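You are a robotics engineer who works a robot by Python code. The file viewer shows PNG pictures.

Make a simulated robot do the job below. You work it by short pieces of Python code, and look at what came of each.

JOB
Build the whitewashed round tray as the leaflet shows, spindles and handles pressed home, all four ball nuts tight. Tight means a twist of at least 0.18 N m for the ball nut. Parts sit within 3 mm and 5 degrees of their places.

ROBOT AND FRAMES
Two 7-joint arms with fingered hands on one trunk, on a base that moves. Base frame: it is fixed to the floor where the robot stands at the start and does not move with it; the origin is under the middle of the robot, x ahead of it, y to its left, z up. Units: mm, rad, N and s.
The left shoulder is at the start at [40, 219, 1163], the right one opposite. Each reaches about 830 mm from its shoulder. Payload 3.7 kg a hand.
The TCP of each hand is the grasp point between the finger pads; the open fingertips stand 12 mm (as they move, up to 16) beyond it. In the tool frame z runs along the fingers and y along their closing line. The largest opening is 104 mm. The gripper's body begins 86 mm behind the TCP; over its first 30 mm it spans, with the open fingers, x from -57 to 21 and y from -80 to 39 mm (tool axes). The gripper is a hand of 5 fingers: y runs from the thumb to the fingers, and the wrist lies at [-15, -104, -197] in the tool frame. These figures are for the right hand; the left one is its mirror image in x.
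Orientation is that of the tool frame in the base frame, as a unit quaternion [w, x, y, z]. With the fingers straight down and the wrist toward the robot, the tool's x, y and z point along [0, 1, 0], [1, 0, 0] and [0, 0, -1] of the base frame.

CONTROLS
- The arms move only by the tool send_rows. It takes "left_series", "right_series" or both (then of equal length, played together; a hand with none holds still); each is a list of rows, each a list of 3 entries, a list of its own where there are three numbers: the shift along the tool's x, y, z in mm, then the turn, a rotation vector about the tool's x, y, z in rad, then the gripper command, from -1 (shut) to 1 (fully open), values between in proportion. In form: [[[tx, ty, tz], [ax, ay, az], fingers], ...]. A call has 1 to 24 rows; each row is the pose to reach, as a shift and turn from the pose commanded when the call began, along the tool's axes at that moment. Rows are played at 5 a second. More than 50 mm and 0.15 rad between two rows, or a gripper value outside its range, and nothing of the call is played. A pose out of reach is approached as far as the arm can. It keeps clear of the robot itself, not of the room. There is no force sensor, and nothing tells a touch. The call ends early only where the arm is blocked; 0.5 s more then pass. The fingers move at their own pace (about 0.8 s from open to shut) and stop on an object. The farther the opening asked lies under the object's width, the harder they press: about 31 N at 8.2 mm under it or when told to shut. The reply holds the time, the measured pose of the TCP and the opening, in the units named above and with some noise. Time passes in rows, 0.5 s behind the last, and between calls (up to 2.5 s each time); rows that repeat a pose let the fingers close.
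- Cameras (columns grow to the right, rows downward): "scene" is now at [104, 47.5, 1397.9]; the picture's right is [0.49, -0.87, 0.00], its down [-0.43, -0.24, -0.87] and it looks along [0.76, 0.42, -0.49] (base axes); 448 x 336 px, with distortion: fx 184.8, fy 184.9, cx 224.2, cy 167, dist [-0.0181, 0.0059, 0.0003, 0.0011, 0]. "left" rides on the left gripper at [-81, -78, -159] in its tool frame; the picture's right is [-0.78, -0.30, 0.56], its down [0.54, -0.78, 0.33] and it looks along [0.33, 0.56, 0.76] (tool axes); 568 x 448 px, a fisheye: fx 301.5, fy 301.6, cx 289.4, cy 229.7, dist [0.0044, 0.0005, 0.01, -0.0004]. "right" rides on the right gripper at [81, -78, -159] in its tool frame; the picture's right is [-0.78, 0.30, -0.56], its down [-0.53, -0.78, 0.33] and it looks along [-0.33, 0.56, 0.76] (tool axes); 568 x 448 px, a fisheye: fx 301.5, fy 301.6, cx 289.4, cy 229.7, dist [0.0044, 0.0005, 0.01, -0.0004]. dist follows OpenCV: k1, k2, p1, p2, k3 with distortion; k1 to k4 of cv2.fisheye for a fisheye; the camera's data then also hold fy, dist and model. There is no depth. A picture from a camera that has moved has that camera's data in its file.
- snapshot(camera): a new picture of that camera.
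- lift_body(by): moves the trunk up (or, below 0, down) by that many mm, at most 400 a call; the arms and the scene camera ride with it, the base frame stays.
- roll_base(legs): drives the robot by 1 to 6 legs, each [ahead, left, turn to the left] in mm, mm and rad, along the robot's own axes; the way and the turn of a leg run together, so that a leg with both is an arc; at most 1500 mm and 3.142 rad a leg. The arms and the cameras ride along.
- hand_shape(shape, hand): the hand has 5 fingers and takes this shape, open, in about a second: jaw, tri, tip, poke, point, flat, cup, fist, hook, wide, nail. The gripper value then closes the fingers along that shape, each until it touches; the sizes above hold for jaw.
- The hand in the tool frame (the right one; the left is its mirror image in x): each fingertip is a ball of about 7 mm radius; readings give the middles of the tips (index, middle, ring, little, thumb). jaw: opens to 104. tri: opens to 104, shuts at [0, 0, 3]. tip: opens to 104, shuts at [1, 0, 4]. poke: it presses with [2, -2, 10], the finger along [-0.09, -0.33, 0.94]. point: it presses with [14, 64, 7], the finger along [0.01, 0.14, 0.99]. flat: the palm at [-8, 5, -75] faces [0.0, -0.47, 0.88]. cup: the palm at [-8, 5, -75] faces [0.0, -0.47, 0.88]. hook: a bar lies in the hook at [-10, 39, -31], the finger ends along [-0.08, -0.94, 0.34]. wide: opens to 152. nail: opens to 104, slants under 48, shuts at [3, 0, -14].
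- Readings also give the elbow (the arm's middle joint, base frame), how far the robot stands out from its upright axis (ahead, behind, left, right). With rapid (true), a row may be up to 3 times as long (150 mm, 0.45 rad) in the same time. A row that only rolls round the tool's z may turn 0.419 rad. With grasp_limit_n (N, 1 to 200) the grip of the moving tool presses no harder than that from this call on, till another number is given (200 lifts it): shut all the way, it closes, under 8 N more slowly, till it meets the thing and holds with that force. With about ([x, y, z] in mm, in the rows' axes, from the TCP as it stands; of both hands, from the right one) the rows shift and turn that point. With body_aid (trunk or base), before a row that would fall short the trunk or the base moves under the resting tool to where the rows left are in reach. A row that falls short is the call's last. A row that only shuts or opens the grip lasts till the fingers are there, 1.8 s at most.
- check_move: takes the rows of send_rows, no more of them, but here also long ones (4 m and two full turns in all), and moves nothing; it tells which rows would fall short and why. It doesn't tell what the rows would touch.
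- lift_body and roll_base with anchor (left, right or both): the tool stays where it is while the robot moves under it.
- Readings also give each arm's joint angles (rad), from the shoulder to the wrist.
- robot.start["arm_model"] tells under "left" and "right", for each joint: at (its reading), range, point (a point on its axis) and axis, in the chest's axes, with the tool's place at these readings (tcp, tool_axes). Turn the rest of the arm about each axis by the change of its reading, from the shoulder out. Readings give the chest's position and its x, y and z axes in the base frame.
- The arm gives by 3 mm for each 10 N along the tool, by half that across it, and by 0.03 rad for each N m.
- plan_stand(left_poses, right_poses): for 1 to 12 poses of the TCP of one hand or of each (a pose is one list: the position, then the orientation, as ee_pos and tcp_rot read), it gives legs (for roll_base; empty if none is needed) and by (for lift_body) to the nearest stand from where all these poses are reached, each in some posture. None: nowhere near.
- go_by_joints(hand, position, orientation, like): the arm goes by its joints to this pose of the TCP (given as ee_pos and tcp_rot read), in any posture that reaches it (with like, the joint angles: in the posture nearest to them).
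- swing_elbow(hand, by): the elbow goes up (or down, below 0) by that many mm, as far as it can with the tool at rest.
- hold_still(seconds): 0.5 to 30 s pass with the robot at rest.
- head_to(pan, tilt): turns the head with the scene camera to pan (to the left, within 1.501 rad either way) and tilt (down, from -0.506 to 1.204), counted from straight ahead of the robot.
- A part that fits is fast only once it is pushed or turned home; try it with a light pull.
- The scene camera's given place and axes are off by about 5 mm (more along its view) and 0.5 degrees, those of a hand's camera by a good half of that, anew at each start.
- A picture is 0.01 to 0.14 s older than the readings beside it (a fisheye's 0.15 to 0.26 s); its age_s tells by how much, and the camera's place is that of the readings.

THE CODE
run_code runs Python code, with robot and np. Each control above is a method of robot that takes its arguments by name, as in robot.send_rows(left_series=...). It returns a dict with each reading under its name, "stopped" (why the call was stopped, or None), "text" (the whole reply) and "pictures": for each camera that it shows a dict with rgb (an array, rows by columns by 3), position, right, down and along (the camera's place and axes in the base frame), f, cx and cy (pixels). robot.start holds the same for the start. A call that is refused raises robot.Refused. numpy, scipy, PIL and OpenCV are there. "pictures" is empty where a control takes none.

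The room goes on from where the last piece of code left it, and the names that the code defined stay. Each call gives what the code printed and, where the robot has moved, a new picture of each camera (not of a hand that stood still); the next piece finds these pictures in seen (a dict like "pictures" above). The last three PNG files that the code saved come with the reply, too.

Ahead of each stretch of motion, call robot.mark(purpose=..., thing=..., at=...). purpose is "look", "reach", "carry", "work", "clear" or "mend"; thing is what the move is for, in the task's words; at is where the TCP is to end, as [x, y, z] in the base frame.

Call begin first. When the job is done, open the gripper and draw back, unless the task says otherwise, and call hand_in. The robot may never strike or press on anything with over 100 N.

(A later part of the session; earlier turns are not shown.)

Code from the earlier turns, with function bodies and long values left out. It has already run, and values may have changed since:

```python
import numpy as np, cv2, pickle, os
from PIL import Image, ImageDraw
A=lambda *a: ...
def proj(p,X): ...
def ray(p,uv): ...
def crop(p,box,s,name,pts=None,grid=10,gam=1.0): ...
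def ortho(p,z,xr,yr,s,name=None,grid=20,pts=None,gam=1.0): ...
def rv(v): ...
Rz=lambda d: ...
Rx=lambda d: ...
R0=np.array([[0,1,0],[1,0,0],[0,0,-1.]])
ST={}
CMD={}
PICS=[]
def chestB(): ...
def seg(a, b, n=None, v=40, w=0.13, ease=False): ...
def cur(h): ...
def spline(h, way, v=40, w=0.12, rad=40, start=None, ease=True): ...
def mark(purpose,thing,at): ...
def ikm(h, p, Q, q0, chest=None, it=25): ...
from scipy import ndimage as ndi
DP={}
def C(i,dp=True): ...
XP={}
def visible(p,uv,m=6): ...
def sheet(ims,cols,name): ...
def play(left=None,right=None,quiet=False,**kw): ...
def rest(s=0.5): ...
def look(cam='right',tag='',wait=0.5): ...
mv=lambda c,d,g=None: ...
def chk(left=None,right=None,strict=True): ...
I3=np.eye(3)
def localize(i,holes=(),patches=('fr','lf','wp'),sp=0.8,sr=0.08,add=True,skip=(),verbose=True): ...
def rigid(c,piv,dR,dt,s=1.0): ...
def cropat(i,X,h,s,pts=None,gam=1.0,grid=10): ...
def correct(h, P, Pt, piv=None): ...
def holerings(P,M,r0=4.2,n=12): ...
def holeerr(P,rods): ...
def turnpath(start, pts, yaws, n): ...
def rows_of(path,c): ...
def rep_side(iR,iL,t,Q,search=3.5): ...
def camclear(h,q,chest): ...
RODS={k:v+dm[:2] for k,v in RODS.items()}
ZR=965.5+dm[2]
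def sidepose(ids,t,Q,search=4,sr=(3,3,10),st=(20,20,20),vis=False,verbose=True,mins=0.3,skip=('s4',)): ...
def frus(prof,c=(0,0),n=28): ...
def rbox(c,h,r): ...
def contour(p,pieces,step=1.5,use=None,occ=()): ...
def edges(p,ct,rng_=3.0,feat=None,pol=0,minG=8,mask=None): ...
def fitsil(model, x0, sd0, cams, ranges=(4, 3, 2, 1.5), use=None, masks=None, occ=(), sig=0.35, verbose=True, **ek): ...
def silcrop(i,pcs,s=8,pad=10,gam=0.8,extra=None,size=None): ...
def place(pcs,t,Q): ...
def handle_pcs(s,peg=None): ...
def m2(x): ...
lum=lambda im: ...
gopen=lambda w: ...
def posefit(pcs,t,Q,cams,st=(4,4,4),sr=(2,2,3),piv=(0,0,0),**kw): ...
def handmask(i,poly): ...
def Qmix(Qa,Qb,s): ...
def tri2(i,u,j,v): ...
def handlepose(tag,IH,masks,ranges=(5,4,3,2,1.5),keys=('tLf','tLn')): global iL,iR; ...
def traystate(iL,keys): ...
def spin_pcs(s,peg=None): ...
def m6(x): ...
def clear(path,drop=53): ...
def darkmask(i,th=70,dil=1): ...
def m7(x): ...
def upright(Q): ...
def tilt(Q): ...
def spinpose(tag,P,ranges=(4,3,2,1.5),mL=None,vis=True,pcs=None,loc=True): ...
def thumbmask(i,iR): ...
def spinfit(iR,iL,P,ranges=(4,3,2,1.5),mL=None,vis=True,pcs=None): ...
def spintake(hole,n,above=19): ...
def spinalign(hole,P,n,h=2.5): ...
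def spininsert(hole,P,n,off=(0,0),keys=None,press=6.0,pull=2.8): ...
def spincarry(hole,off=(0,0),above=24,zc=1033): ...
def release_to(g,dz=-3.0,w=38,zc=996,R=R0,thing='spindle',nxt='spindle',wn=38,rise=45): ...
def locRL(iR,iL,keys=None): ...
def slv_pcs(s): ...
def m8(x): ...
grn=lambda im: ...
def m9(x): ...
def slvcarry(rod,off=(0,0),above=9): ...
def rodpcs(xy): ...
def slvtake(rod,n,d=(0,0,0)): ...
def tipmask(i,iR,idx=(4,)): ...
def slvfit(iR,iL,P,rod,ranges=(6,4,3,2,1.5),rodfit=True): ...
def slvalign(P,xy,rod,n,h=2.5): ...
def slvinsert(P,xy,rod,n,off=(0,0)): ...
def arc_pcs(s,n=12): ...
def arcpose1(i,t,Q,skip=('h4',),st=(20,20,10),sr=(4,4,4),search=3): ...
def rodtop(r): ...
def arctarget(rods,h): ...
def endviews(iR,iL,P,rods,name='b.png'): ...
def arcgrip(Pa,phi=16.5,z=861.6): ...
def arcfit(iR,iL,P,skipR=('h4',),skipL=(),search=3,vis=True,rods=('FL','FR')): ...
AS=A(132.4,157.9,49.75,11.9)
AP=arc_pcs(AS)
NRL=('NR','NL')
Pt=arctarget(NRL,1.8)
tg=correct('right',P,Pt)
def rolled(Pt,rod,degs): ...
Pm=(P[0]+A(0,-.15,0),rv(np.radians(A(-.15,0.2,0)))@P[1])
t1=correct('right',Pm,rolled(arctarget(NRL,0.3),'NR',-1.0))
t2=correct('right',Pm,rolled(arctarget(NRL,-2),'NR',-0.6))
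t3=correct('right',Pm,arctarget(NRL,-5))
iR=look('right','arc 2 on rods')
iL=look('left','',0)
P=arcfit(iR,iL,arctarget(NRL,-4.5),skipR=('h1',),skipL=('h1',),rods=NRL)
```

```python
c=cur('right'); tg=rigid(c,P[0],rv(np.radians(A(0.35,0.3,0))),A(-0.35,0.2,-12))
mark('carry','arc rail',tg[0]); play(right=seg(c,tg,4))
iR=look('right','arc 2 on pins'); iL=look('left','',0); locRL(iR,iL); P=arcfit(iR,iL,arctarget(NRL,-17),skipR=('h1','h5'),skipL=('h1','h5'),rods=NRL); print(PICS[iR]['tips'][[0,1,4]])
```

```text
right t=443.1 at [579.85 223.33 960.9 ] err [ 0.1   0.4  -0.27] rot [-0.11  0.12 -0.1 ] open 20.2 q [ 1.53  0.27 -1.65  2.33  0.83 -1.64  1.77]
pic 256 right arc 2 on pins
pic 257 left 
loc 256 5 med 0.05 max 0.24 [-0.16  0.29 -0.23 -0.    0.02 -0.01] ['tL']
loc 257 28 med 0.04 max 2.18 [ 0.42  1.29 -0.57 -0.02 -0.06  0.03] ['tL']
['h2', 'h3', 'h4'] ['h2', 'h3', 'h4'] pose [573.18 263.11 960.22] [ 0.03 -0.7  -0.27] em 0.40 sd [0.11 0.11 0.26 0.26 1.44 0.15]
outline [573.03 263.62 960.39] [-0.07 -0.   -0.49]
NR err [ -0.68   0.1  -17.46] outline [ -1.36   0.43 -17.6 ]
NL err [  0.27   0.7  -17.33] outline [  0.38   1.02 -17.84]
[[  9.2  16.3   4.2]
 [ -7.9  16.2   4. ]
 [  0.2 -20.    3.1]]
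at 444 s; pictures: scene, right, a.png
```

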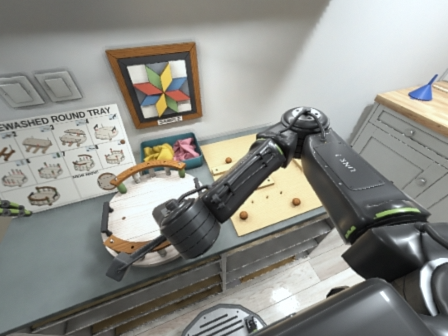

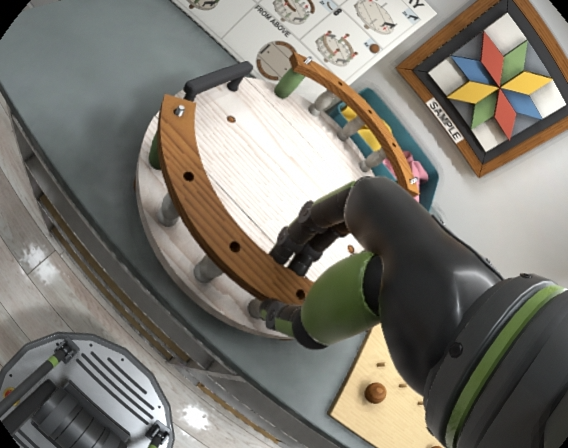

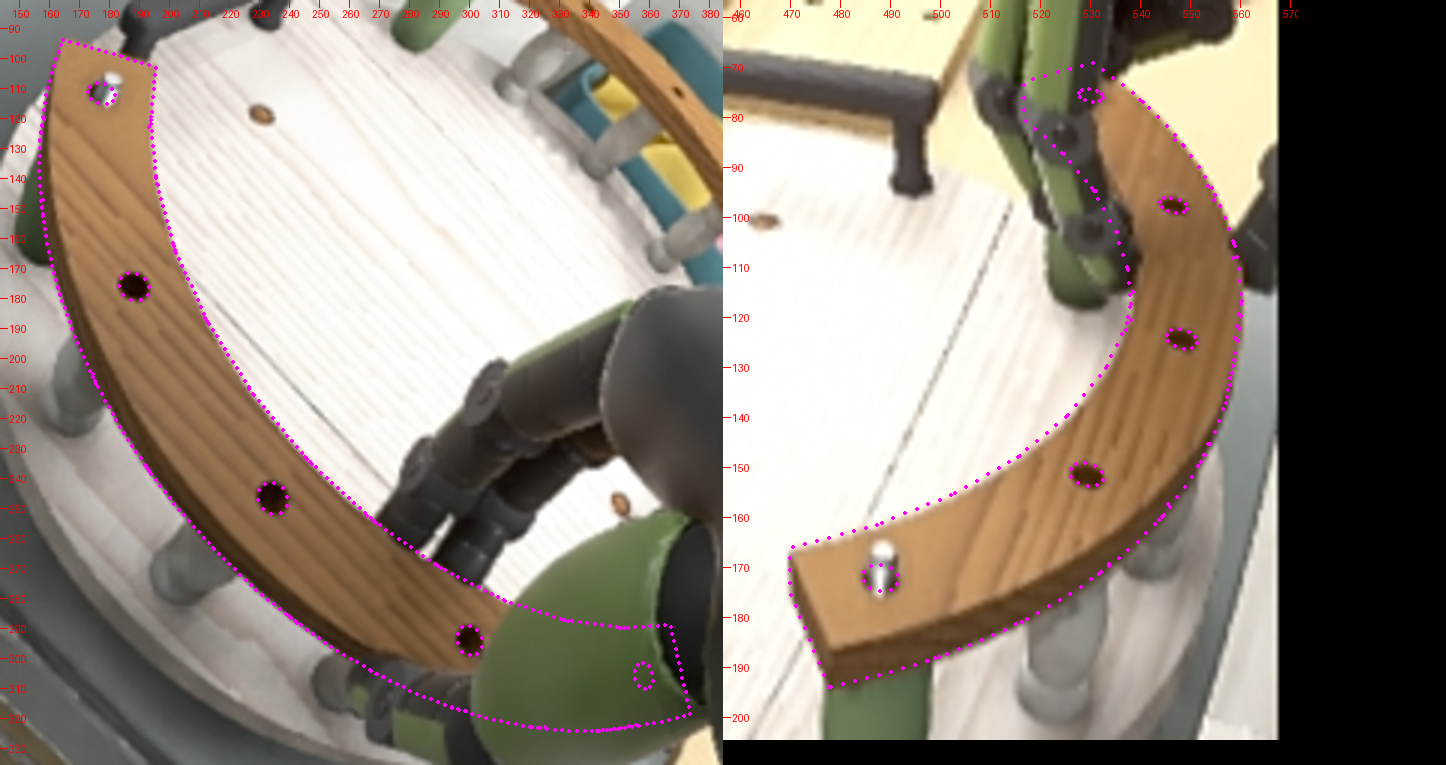

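```python
c=cur('right'); tg=rigid(c,P[0],rv(np.radians(A(0,0,0.2))),A(0,-0.3,-6.8))
mark('carry','arc rail',tg[0]); play(right=seg(c,tg,3))
iR=look('right','arc 2 down'); iL=look('left','',0); locRL(iR,iL); P=arcfit(iR,iL,arctarget(NRL,-21.7),skipR=('h1','h5'),skipL=('h1','h5'),rods=NRL); print(PICS[iR]['tips'][[0,1,4]]); ARCN=P
```

```text
right t=444.5 at [580.56 224.35 956.6 ] err [0.67 1.69 2.23] rot [ 0.04 -0.05 -0.15] open 20.2 q [ 1.52  0.28 -1.66  2.33  0.81 -1.64  1.77]
pic 258 right arc 2 down
pic 259 left 
loc 258 5 med 0.08 max 0.44 [ 0.1   0.6  -0.02  0.02  0.01 -0.03] ['tL']
loc 259 28 med 0.04 max 2.16 [ 0.4   1.36 -0.53 -0.02 -0.06  0.03] ['tL']
['h2', 'h3', 'h4'] ['h2', 'h3', 'h4'] pose [573.28 262.67 956.04] [ 0.21 -0.31 -0.45] em 0.28 sd [0.11 0.11 0.22 0.19 1.25 0.15]
outline [573.17 263.68 956.48] [ 0.3  -0.08 -0.61]
NR err [ -0.98  -0.43 -22.21] outline [ -1.42   0.48 -22.11]
NL err [  0.61   0.16 -21.47] outline [  0.73   1.07 -21.05]
[[  9.2  16.3   4.2]
 [ -7.9  16.2   4. ]
 [  0.2 -20.    3.1]]
at 445 s; pictures: scene, right, a.png
```

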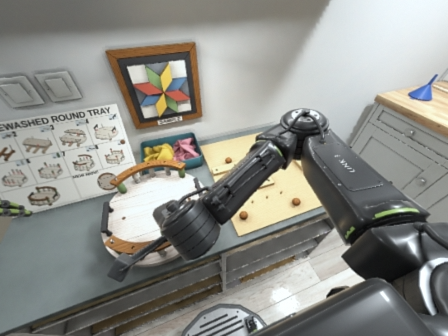

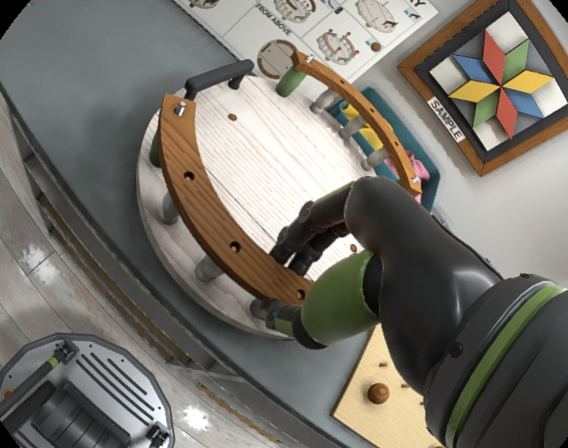

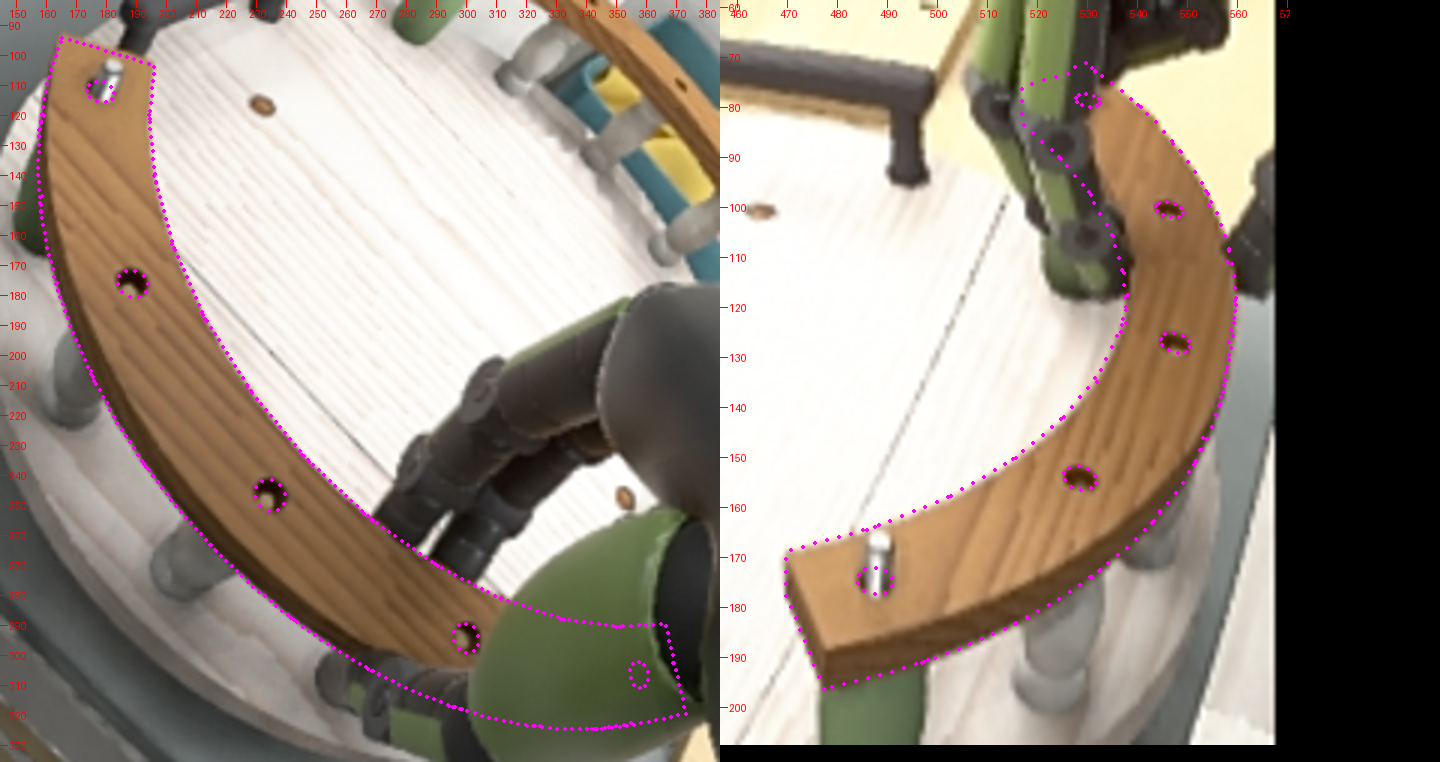

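```python
def ball_pcs(r,c=(0,0,0)): return [SPH2*r+A(c)]
_k=np.arange(900)+.5; _z=1-2*_k/900; _p=np.pi*(1+5**.5)*_k; SPH2=np.stack([np.sqrt(1-_z*_z)*np.cos(_p),np.sqrt(1-_z*_z)*np.sin(_p),_z],1)*1.002
BALL={'A':A(619.8,7.6,860.2),'B':A(604.8,-183.8,860.4),'C':A(877.4,-38.8,860.4),'D':A(877.4,-135,860.4)}
ims=[]
for k in BALL:
    js=[j for j in (117,120,133,143,153,163,173,183,193,200,207,217,218,242) if j in DP and visible(C(j),proj(C(j),BALL[k]+np.array([[14,0,0],[-14,0,0],[0,14,0],[0,-14,0],[0,0,14]])),3)]
    if k=='C': js=[j for j in js if j in (117,153,163,217,218,242)]
    if k=='D': js=[j for j in js if j in (143,207,200,217,218,242)]+[153]
    x,sd=fitsil(lambda x:ball_pcs(x[3],x[:3]),np.r_[BALL[k],13.5],[3,3,3,2],[C(j) for j in js],ranges=(4,3,2,1.5),feat=lambda im:np.sqrt(im[...,1]*255),pol=1,minG=5); print(k,js)
    BALL[k]=x[:3]
    for j in (js[:3]+js[-1:]): ims.append(silcrop(j,ball_pcs(x[3],x[:3]),size=330,pad=6,gam=0.8))
sheet(ims,4,'a.png')
sheet([cropat(j,A(880,520,0)*0+XP['lf1']+A(0,0,0),(1,1),1) for j in (185,)],1,'b.png')
crop(PICS[185],(235,150,350,225),10,'b.png',grid=0)
```

```text
fit [619.84   7.58 860.01  13.9 ] sd [0.03 0.03 0.1  0.02] n [84, 90, 90, 56, 90, 23, 25] med 0.17
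A [120, 133, 193, 200, 207, 218, 242]
fit [ 605.66 -184.9   859.92   13.8 ] sd [0.13 0.7  0.76 0.08] n [62, 71] med 0.30
B [193, 200]
fit [877.5  -38.45 860.07  13.81] sd [0.07 0.05 0.12 0.04] n [65, 62, 74, 25, 25] med 0.12
C [153, 163, 217, 218, 242]
fit [ 877.45 -135.13  860.6    13.61] sd [0.28 0.12 0.26 0.06] n [49, 36, 38, 23, 23, 61] med 0.12
D [143, 200, 207, 218, 242, 153]
at 445 s; pictures: a.png, b.png
```

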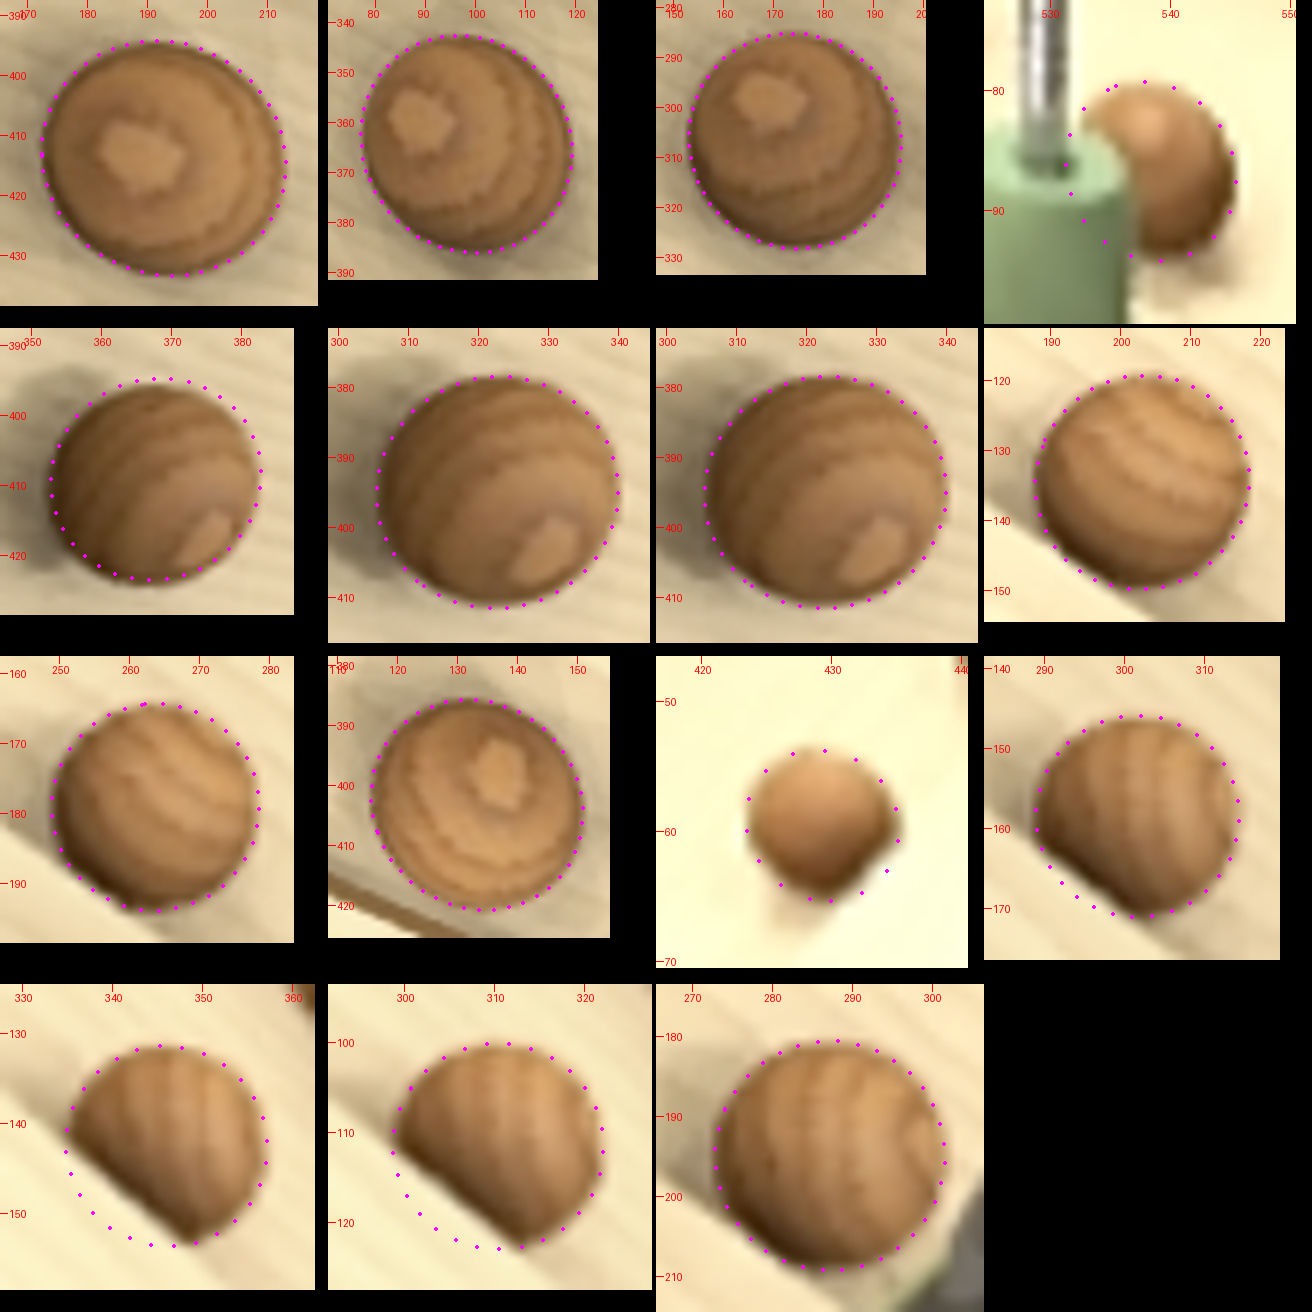

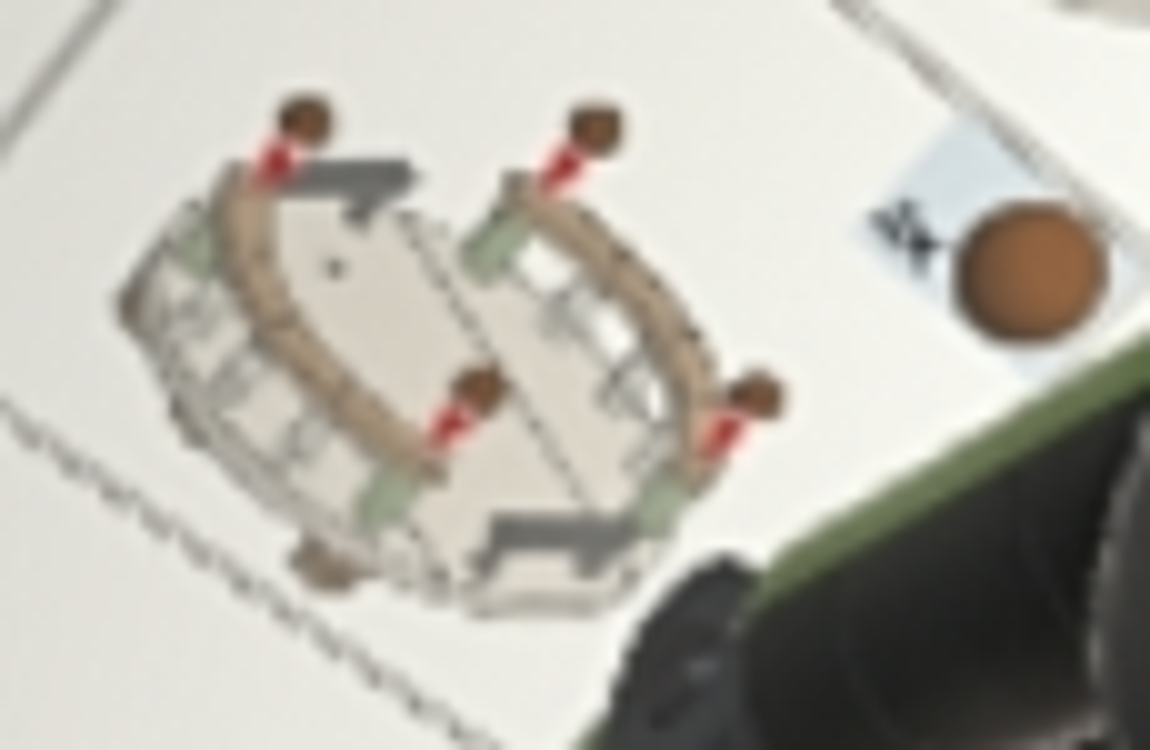

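```python
RB=13.95; BALL['B']=A(605.2,-184.3,860.1); BALL['D']=A(877.5,-135.3,860.1)
ch=chestB(); q0=A(1.6,0.3,-1.6,1.7,1.0,-1.4,1.5)
def yawr(p,ch,step=10):
    q,ep,er=ikm('right',p,Rz(40)@R0,q0,ch)
    if ep>1: return None
    out=[]
    for s in (-1,1):
        qq=q; a=40
        while abs(a)<330:
            q2,ep,er=ikm('right',p,Rz(a+step*s)@R0,qq,ch,it=3)
            if ep>1 or er>0.5 or q2[3]<0.45: break
            qq=q2; a+=step*s
        out.append(a)
    return out
for V in (193,270,340,410,480):
    for z in (1100,1187,1235):
        c2=(A(262,V+3,z),ch[1]); print(V,z,{r:yawr(A(*RODS[r],976),c2) for r in RODS})
sheet([ortho(C(j),z,(800,920),(-180,20),4) for j,z in ((153,862.5),(217,862.5))],2,'a.png')
```

```text
193 1100 {'FL': [0, 80], 'FR': [-90, 120], 'NL': [-20, 170], 'NR': [-110, 250]}
193 1187 {'FL': [-10, 80], 'FR': [-100, 120], 'NL': [-20, 170], 'NR': [-100, 260]}
193 1235 {'FL': [0, 80], 'FR': [-90, 120], 'NL': [-20, 170], 'NR': [-80, 260]}
270 1100 {'FL': [-40, 100], 'FR': [-110, 120], 'NL': [-80, 220], 'NR': [20, 250]}
270 1187 {'FL': [-40, 100], 'FR': [-120, 120], 'NL': [-70, 230], 'NR': [40, 260]}
270 1235 {'FL': [-40, 100], 'FR': [-120, 120], 'NL': [-60, 230], 'NR': [30, 260]}
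340 1100 {'FL': [-70, 110], 'FR': [-120, 120], 'NL': [-100, 250], 'NR': [30, 240]}
340 1187 {'FL': [-80, 110], 'FR': [-130, 130], 'NL': [-80, 260], 'NR': [40, 250]}
340 1235 {'FL': [-70, 110], 'FR': [-130, 120], 'NL': [-70, 260], 'NR': [30, 250]}
410 1100 {'FL': [-100, 120], 'FR': [-130, 110], 'NL': [-120, 250], 'NR': [20, 230]}
410 1187 {'FL': [-100, 120], 'FR': [-140, 120], 'NL': [-110, 260], 'NR': [30, 240]}
410 1235 {'FL': [-100, 120], 'FR': [-140, 120], 'NL': [-90, 260], 'NR': [20, 240]}
480 1100 {'FL': [-110, 120], 'FR': [-130, 100], 'NL': [30, 250], 'NR': [-10, 210]}
480 1187 {'FL': [-120, 130], 'FR': [-140, 100], 'NL': [40, 260], 'NR': [0, 220]}
480 1235 {'FL': [-120, 120], 'FR': [-140, 100], 'NL': [30, 260], 'NR': [0, 220]}
at 445 s; pictures: a.png
```

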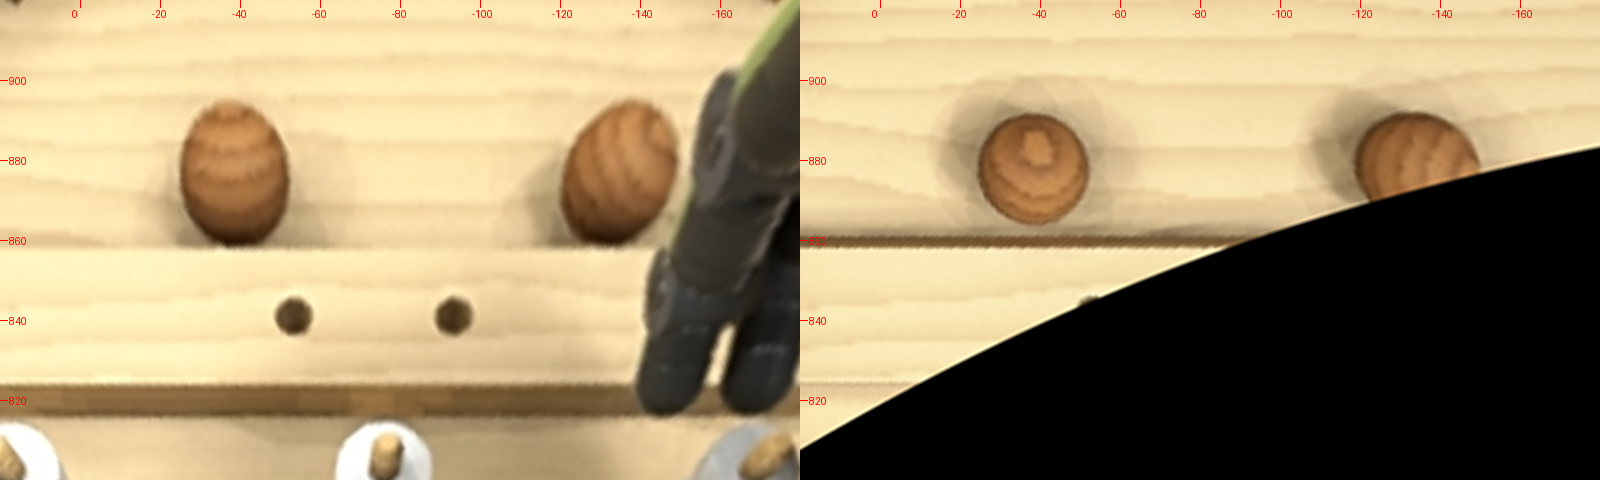

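```python
ZB=860.1; GB=3.6
YW=lambda a: Rz(a)@R0
g=A(*BALL['B'][:2],ZB+GB); Qg=YW(90)
c=mv(cur('right'),(0,0,2.4)); mark('clear','arc rail',c[0]+A(0,0,35)); play(right=[c,(c[0],c[1],gopen(42))],quiet=True)
path=spline('right',[(c[0]+A(0,0,30),c[1]),(c[0]+A(0,-25,45),Qmix(c[1],Qg,.08)),(A(590,60,1000),Qmix(c[1],Qg,.45)),(g+A(0,40,80),Qg,gopen(46)),(g+A(0,0,36),Qg)],v=42,rad=20)
clear(path,12); chk(right=path); mark('reach','ball nut',path[-1][0]); play(right=path)
i=look('right','over ball B'); iL=look('left','arc 2 done',0); localize(iL,['tL'],patches=('lf','wp'),add=False)
gch=lambda im:np.sqrt(im[...,1]*255)
def ballfit(cams,c,sd=(4,4,.5),masks=None,ranges=(6,4,3,2,1.5),**kw):
    x,s=fitsil(lambda x:ball_pcs(RB,x),c,sd,cams,ranges=ranges,masks=masks,minG=4,**kw); return x
cb=ballfit([C(i)],BALL['B'],feat=gch,pol=1)
sheet([silcrop(i,ball_pcs(RB,cb),size=600,pad=30),silcrop(iL,place(AP,*arctarget(NRL,-21.8)),size=800,pad=35)],2,'a.png')
```

```text
FL 281 zbot 964; FR 240 zbot 989; NL 146 zbot 964; NR 31 zbot 989; handle 989.0
right t=450.6 at [ 605.44 -181.85  899.9 ] err [0.24 2.45 0.2 ] rot [ 0.13  0.09 -0.02] open 45.5 q [ 1.32  1.46 -1.59  1.71  2.18 -1.21 -1.53]
pic 260 right over ball B
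pic 261 left arc 2 done
loc 261 28 med 0.05 max 2.13 [-0.3   0.36  0.11 -0.04 -0.14 -0.07] ['tL']
fit [ 605.42 -183.37  859.11] sd [0.19 0.19 0.44] n [77] med 0.28
at 451 s; pictures: scene, right, a.png
```

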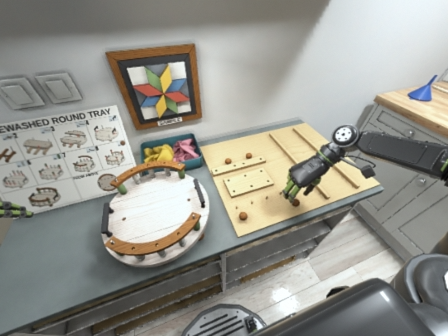

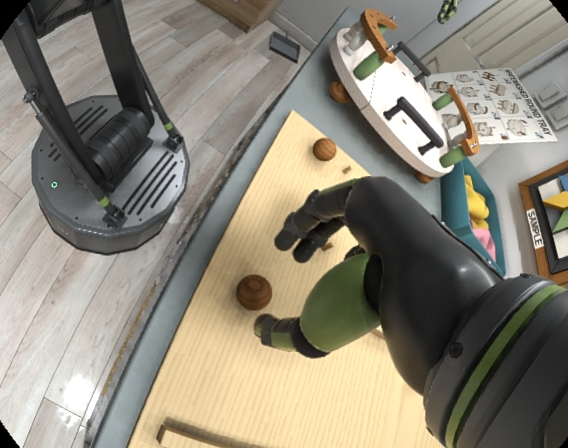

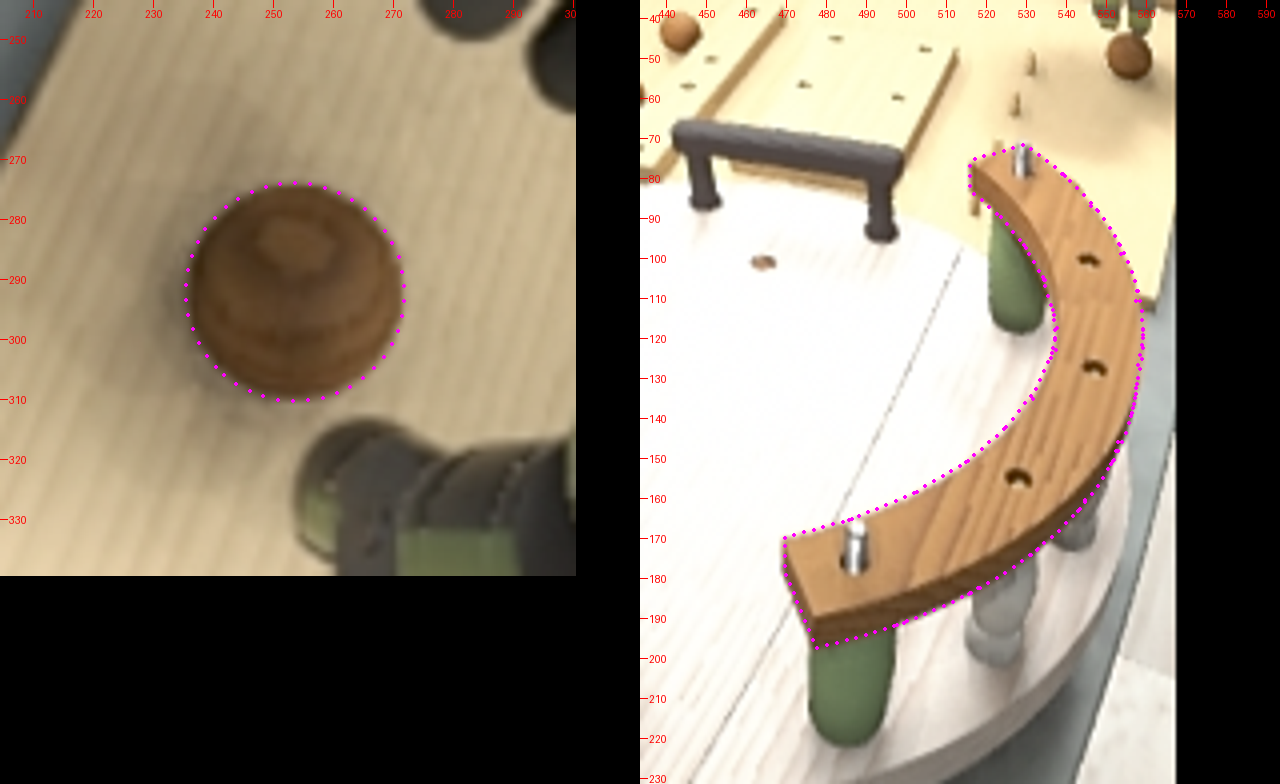

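```python
def onball(p,uv,c,r=RB):
    d=ray(p,A(uv)); o=p['position']-c; b=d@o; s=-b-np.sqrt(max(b*b-(o@o-r*r),0)); n=(o+s*d); return n/np.linalg.norm(n)
def sph(n): return np.degrees(np.arccos(n[2])).round(1),np.degrees(np.arctan2(n[1],n[0])).round(1)
for k,j,uv in (('A',120,(189.2,413.3)),('A',133,(89,359)),('A',193,(170.5,298)),('B',200,(332.5,403.5)),('B',260,(253.5,283.7)),('C',217,(138.3,398)),('D',153,(300.5,194))):
    c=ballfit([C(j)],BALL[k],feat=gch,pol=1,verbose=False); print(k,j,sph(onball(C(j),uv,c)))
def ballmap(j,c,Q=I3,n=160):
    u,v=np.meshgrid(np.linspace(-1,1,n),np.linspace(-1,1,n)); th=np.hypot(u,v)*np.radians(100); ph=np.arctan2(-u,-v)
    N=np.stack([np.sin(th)*np.cos(ph),np.sin(th)*np.sin(ph),np.cos(th)],-1).reshape(-1,3)@Q.T; p=C(j)
    m=proj(p,c+RB*N).reshape(n,n,2).astype(np.float32); a=cv2.remap(p['rgb'],m[...,0],m[...,1],cv2.INTER_CUBIC).astype(float)
    vv=p['position']-c; vv/=np.linalg.norm(vv); ok=(N@vv>0.25).reshape(n,n); L=np.log(a[...,:2].mean(2)+10)
    hp=L-ndi.gaussian_filter(L*ok,9)/(ndi.gaussian_filter(ok*1.,9)+1e-6)
    return Image.fromarray((np.clip(128+hp*700,0,255)*ok).astype(np.uint8)).resize((320,320),Image.BICUBIC).convert('RGB')
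ims=[ballmap(j,ballfit([C(j)],BALL[k],feat=gch,pol=1,verbose=False)) for k,j in (('A',120),('A',133),('A',193),('A',200),('B',200),('B',260),('C',217),('C',221),('C',226),('C',153),('D',153),('D',226))]
sheet(ims,4,'a.png')
```

```text
A 120 (np.float64(28.9), np.float64(83.1))
A 133 (np.float64(29.0), np.float64(81.8))
A 193 (np.float64(26.6), np.float64(80.0))
B 200 (np.float64(25.9), np.float64(-168.0))
B 260 (np.float64(31.5), np.float64(172.5))
C 217 (np.float64(30.5), np.float64(1.5))
D 153 (np.float64(31.4), np.float64(-88.3))
at 451 s; pictures: a.png
```

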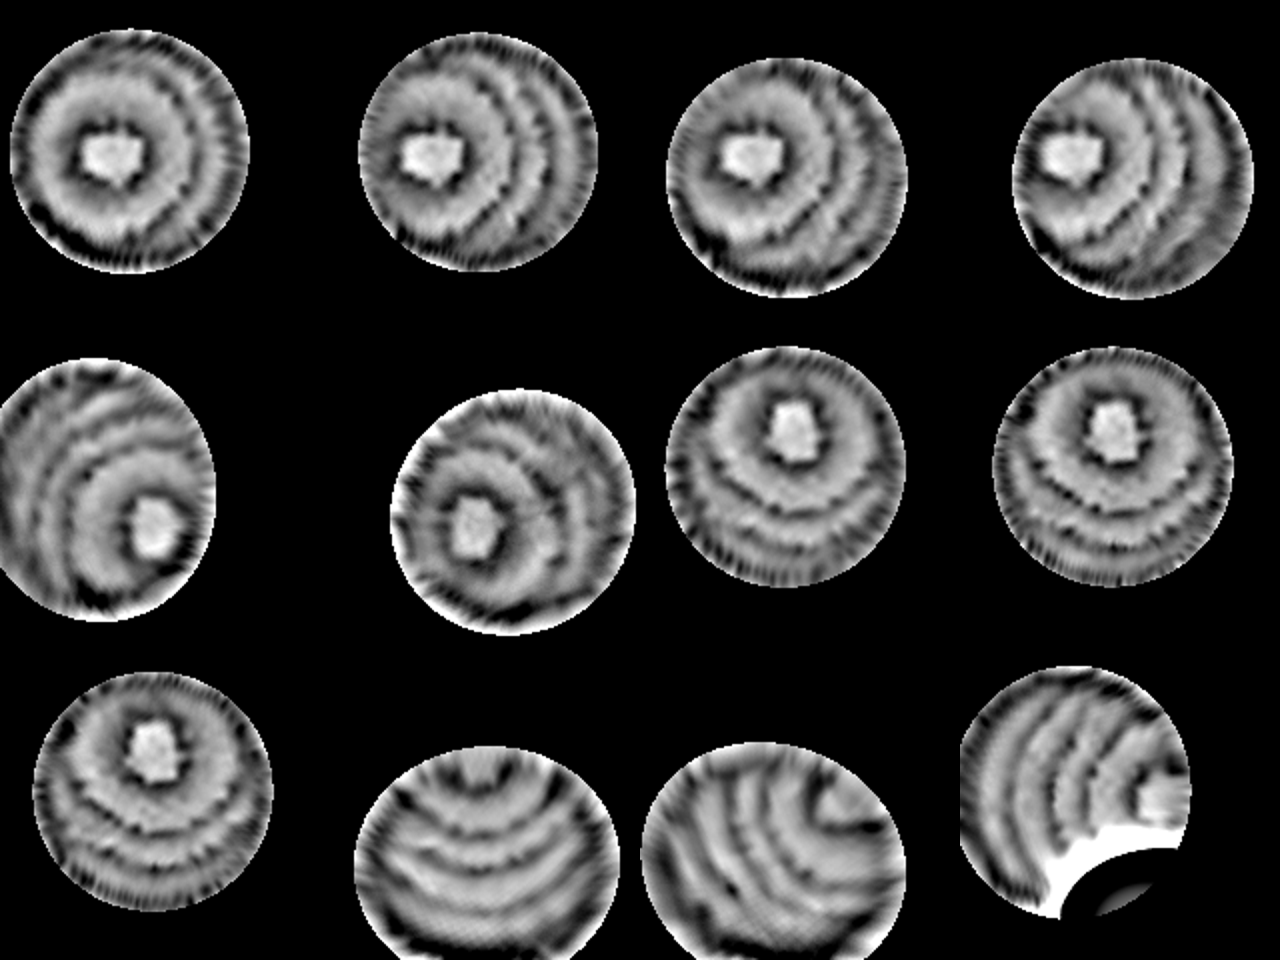

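```python
from scipy.optimize import minimize
_k=np.arange(12000)+.5; _z=1-2*_k/12000; _p=np.pi*(1+5**.5)*_k; SPH3=np.stack([np.sqrt(1-_z*_z)*np.cos(_p),np.sqrt(1-_z*_z)*np.sin(_p),_z],1)
def ballsamp(j,c,mask=None,lim=0.42):
    p=C(j); v=p['position']-c; v/=np.linalg.norm(v); u0=proj(p,c); R=30; s=4
    x0,y0=int(u0[0])-R,int(u0[1])-R; yy,xx=np.mgrid[:2*R*s,:2*R*s]; X=(xx/s+x0).astype(np.float32); Y=(yy/s+y0).astype(np.float32)
    a=cv2.remap(p['rgb'],X,Y,cv2.INTER_CUBIC).astype(float); d=ray(p,np.stack([X,Y],-1).reshape(-1,2)); o=p['position']-c; b=d@o; h=np.sqrt(np.clip(o@o-b*b,0,None)).reshape(X.shape)
    ok=(h<RB*0.93)&(a[...,0]>1.22*a[...,2]+4)&(a[...,0]>1.1*a[...,1])
    if mask is not None: ok&=cv2.remap(mask,X,Y,cv2.INTER_NEAREST)==0
    ok=ndi.binary_erosion(ndi.binary_opening(ok,iterations=3),iterations=3); L=np.log(a[...,:2].mean(2)+10); px=np.linalg.norm(o)/p['f']; sg=1.7/px*s
    hp=L-ndi.gaussian_filter(L*ok,sg)/(ndi.gaussian_filter(ok*1.,sg)+1e-6)
    N=SPH3[SPH3@v>lim]; m=(proj(p,c+RB*N)-[x0,y0])*s; k=ndi.map_coordinates(ok*1.,[m[:,1],m[:,0]],order=1)>0.99
    return N[k],np.clip(ndi.map_coordinates(hp,[m[k,1],m[k,0]],order=1),-.12,.12),N[k]@v
NM=220
def mapuv(N): th=np.arccos(np.clip(N[:,2],-1,1)); r=th/np.radians(125)*NM/2/(np.hypot(N[:,0],N[:,1])+1e-9); return np.stack([NM/2-N[:,0]*r,NM/2-N[:,1]*r])
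TS=np.zeros((NM,NM)); TW=np.zeros((NM,NM))
def addmap(S,Q):
    global TM,TV
    N,I,w=S; uv=mapuv(N@Q).round().astype(int).clip(0,NM-1); np.add.at(TS,tuple(uv),I*w**2); np.add.at(TW,tuple(uv),w**2)
    W=ndi.gaussian_filter(TW,1.1); TM=ndi.gaussian_filter(TS,1.1)/(W+1e-6); TV=(W>0.012)*1.
def ballscore(S,Q):
    N,I,w=S; uv=mapuv(N@Q); m=ndi.map_coordinates(TM,uv,order=1); v=ndi.map_coordinates(TV,uv,order=1)*w
    return (m*I*v).sum()/np.sqrt((m*m*v).sum()*(I*I*w).sum()+1e-12)
def ballrot(S,Q=None,tiltsd=None,verbose=True):
    if Q is None: c=sorted([(ballscore(S,Rz(a)),a) for a in range(0,360,3)])[::-1]; st=[Rz(c[0][1])]+[Rz(a) for s,a in c if abs((a-c[0][1]+180)%360-180)>25][:2]
    else: st=[Q]+[rv(np.radians(d))@Q for d in np.r_[np.eye(3),-np.eye(3)]*6]
    best=None
    for Q0 in st:
        f=lambda x:-ballscore(S,rv(np.radians(x))@Q0)+(0 if tiltsd is None else 0.004*(tilt(rv(np.radians(x))@Q0)**2).sum()/tiltsd**2)
        r=minimize(f,np.zeros(3),method='Nelder-Mead',options=dict(initial_simplex=np.r_[[np.zeros(3)],np.eye(3)*3],xatol=.1,fatol=1e-4))
        if best is None or r.fun<best[0]: best=(r.fun,rv(np.radians(r.x))@Q0)
    Q=best[1]; U=upright(Q); yaw=np.degrees(np.arctan2(U[1,0],U[0,0]))
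    if verbose: print('ball yaw %.1f'%yaw,'tilt',tilt(Q),'score %.2f'%ballscore(S,Q),'n',len(S[0]))
    return Q,yaw
def SB_(k,j): return ballsamp(j,ballfit([C(j)],BALL[k],feat=gch,pol=1,verbose=False))
addmap(SB_('C',221),Rz(0))
for k,j in (('C',217),('C',226),('A',133),('A',120),('A',193),('A',200),('A',207),('B',260),('B',200),('C',163),('C',153),('D',153),('D',217)):
    S=SB_(k,j); print(k,j,end=' '); Q,y=ballrot(S,tiltsd=6)
    if ballscore(S,Q)>0.45: addmap(S,Q)
Image.fromarray((np.clip(128+TM*900,0,255)*TV).astype(np.uint8)).resize((660,660),Image.BICUBIC).save('a.png')
```

```text
C 217 ball yaw 0.1 tilt [-0.6   0.14] score 0.96 n 2928
C 226 ball yaw 0.2 tilt [ 0.02 -0.19] score 0.98 n 2975
A 133 ball yaw 79.1 tilt [ 0.09 -0.22] score 0.89 n 2973
A 120 ball yaw 79.4 tilt [0.31 0.29] score 0.89 n 2955
A 193 ball yaw 78.8 tilt [ 0.16 -1.15] score 0.94 n 2961
A 200 ball yaw 79.1 tilt [ 0.11 -0.35] score 0.86 n 2969
A 207 ball yaw 78.8 tilt [ 0.55 -0.45] score 0.82 n 2969
B 260 ball yaw 167.1 tilt [ 0.75 -0.44] score 0.72 n 2919
B 200 ball yaw 167.6 tilt [-0.62 -0.12] score 0.71 n 2916
C 163 ball yaw -1.1 tilt [-0.76 -1.07] score 0.60 n 2871
C 153 ball yaw 2.1 tilt [ 0.96 -1.31] score 0.81 n 2878
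D 153 ball yaw -94.7 tilt [-0.43 -1.31] score 0.67 n 2851
D 217 ball yaw -94.8 tilt [0.04 0.55] score 0.89 n 2089
at 451 s; pictures: a.png
```

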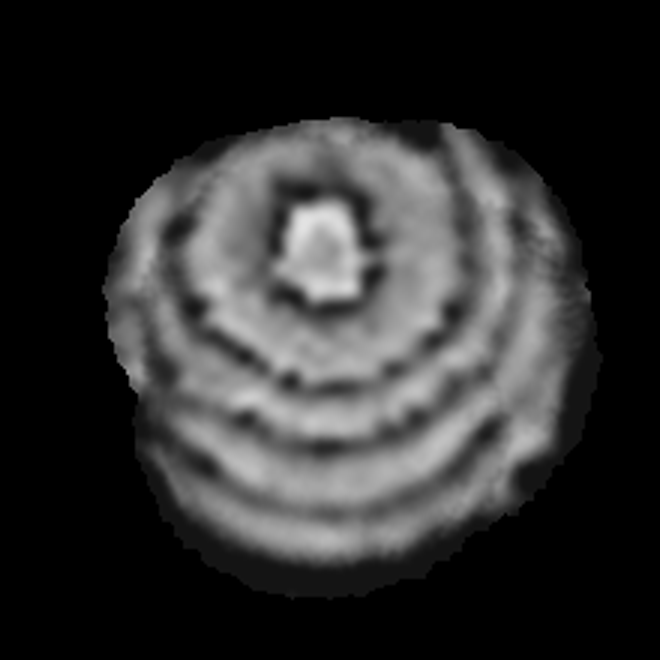

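```python
print(PICS[i]['tcp'][0]-CMD['right'][0])
def ballmask(j,iR=None):
    a=PICS[j]['rgb'].astype(float); m=(a[...,0]<1.12*a[...,1]+2)&(a.max(2)<110)
    return cv2.dilate(cv2.morphologyEx(m.astype(np.uint8),cv2.MORPH_OPEN,np.ones((2,2),np.uint8)),np.ones((3,3),np.uint8))
c=cur('right'); g=A(605.1,-183.9-1.3-0.9,ZB+GB)
path=seg(c,(g+A(0,0,12),Qg,c[2]),2)+[(g+A(0,0,4),Qg,c[2]),(g,Qg,c[2])]
mark('reach','ball nut',g); play(right=path)
i=look('right','at ball B'); cb=ballfit([C(i)],BALL['B'],feat=gch,pol=1,masks=[tipmask(i,i,(4,))]); t,Q=PICS[i]['tcp']; print('in tool',Q.T@(cb-t),PICS[i]['tips'][[0,1,4]])
Qb,yb=ballrot(ballsamp(i,cb),Rz(167))
silcrop(i,ball_pcs(RB,cb),size=700,pad=30).save('a.png')
```

```text
[0.37 2.51 0.3 ]
right t=452.2 at [ 604.48 -184.91  864.6 ] err [-0.62  1.19  0.9 ] rot [ 0.27  0.18 -0.13] open 45.5 q [ 1.25  1.43 -1.62  1.67  2.19 -1.13 -1.6 ]
pic 262 right at ball B
fit [ 606.43 -182.63  859.27] sd [0.19 0.2  0.38] n [86] med 0.17
in tool [-1.95  2.27  5.73] [[  9.   29.8   4.5]
 [ -8.4  30.2   3.7]
 [ -0.1 -30.4   2.9]]
ball yaw 167.4 tilt [ 1.18 -0.33] score 0.84 n 2945
at 453 s; pictures: scene, right, a.png
```

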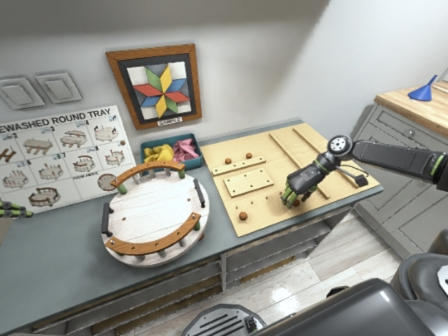

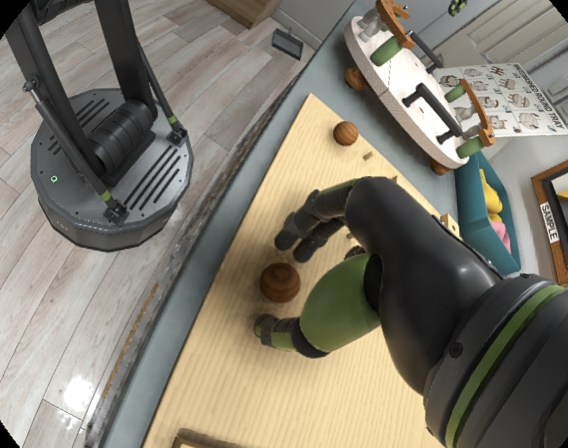

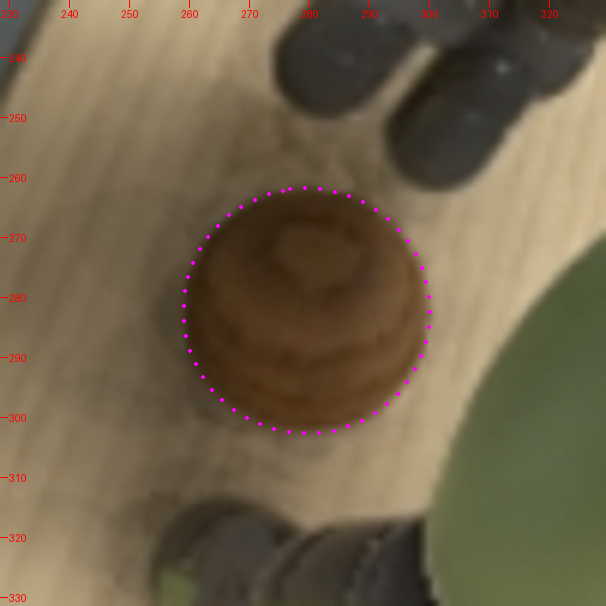

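```python
c=cur('right'); c=(c[0]+c[1]@A(-1.5,0.6,1.6),c[1],c[2]); mark('reach','ball nut',c[0])
play(right=[(c[0],c[1],gopen(40)),(c[0],c[1],-1.0)],grasp_limit_n=10,quiet=True); rest()
c=cur('right'); mark('carry','ball nut',c[0]+A(0,0,25)); play(right=[mv(c,(0,0,8)),mv(c,(0,0,25))])
i=look('right','ball B lifted'); t,Q=PICS[i]['tcp']; cb=ballfit([C(i)],t+Q@A(0,0,3.6),sd=(3,3,1.0),masks=[ballmask(i)|tipmask(i,i,(4,))],feat=lambda im:np.sqrt(im[...,0]*255)); print('in tool',Q.T@(cb-t),PICS[i]['tips'][[0,1,4]],ST['right_opening'])
Qb,yb=ballrot(ballsamp(i,cb),Rz(167))
silcrop(i,ball_pcs(RB,cb),size=700,pad=30,gam=0.6).save('a.png')
```

```text
right t=455.7 at [ 606.54 -187.09  888.2 ] err [-0.06 -1.59  1.1 ] rot [ 0.13  0.09 -0.13] open 21.1 q [ 1.28  1.45 -1.58  1.69  2.18 -1.19 -1.56]
pic 263 right ball B lifted
fit [ 606.75 -183.92  883.26] sd [0.28 0.31 0.57] n [57] med 0.17
in tool [-0.2   2.84  4.64] [[  9.1  17.3   4.9]
 [ -8.5  15.5   3.8]
 [  0.2 -17.5   3. ]] 21.1
ball yaw 167.5 tilt [ 0.85 -1.18] score 0.73 n 2952
at 456 s; pictures: scene, right, a.png
```

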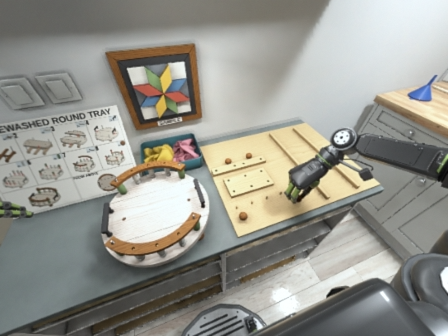

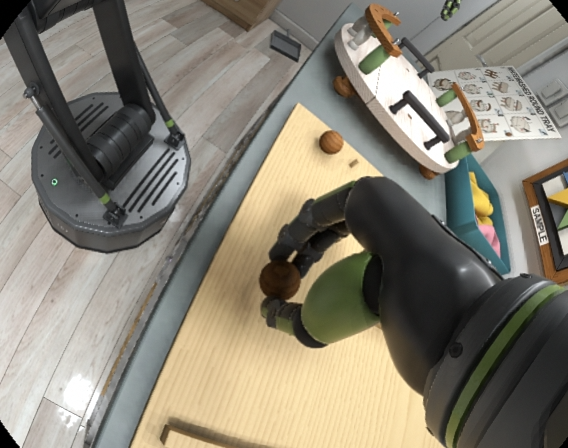

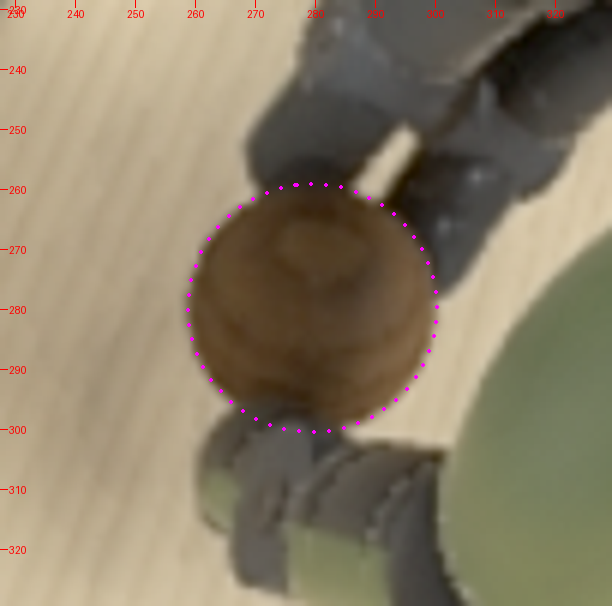

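```python
BT=A(-0.2,2.2,4.4); HB=11.9
def ballhand(cb,yaw,BT): Q=YW(yaw); return A(cb)-Q@BT,Q
tg=ballhand(A(*RODS['NR'],ZR+HB+7),148,BT); c=cur('right')
path=spline('right',[(c[0]+A(0,25,55),YW(95)),(A(612,20,1005),YW(122)),(tg[0]+A(0,-30,14),YW(146)),(tg[0],tg[1])],v=42,rad=22)
clear(path,18); chk(right=path); mark('carry','ball nut',tg[0]); play(right=path)
iR=look('right','ball B over NR'); iL=look('left','',0); locRL(iR,iL); print(ST['right_elbow'],PICS[iR]['tips'][[0,1,4]])
t,Q=PICS[iR]['tcp']; cb=t+Q@BT
sheet([silcrop(j,ball_pcs(RB,cb)+rodpcs(RODS['NR'])[1:],size=700,pad=25,gam=0.7) for j in (iR,iL)],2,'a.png')
```

```text
FL 289 zbot 972; FR 207 zbot 972; NL 202 zbot 972; NR 2 zbot 972; handle 979.0
right t=459.6 at [614.96 161.33 989.8 ] err [-0.85  0.67  0.29] rot [-0.07  0.22  0.13] open 20.1 q [ 1.57  0.45 -1.57  1.65  2.21 -1.46 -1.43]
pic 264 right ball B over NR
pic 265 left 
loc 264 1 med 0.02 max 0.02 [-0.07  0.05  0.    0.    0.    0.  ] ['tR']
loc 265 28 med 0.04 max 2.13 [-0.33  1.06 -1.45  0.07 -0.01 -0.03] ['tL']
[599.2, 72.5, 1187.6] [[  7.6  18.3   4.2]
 [ -8.5  15.5   3.8]
 [  0.2 -17.5   3. ]]
at 460 s; pictures: scene, right, a.png
```

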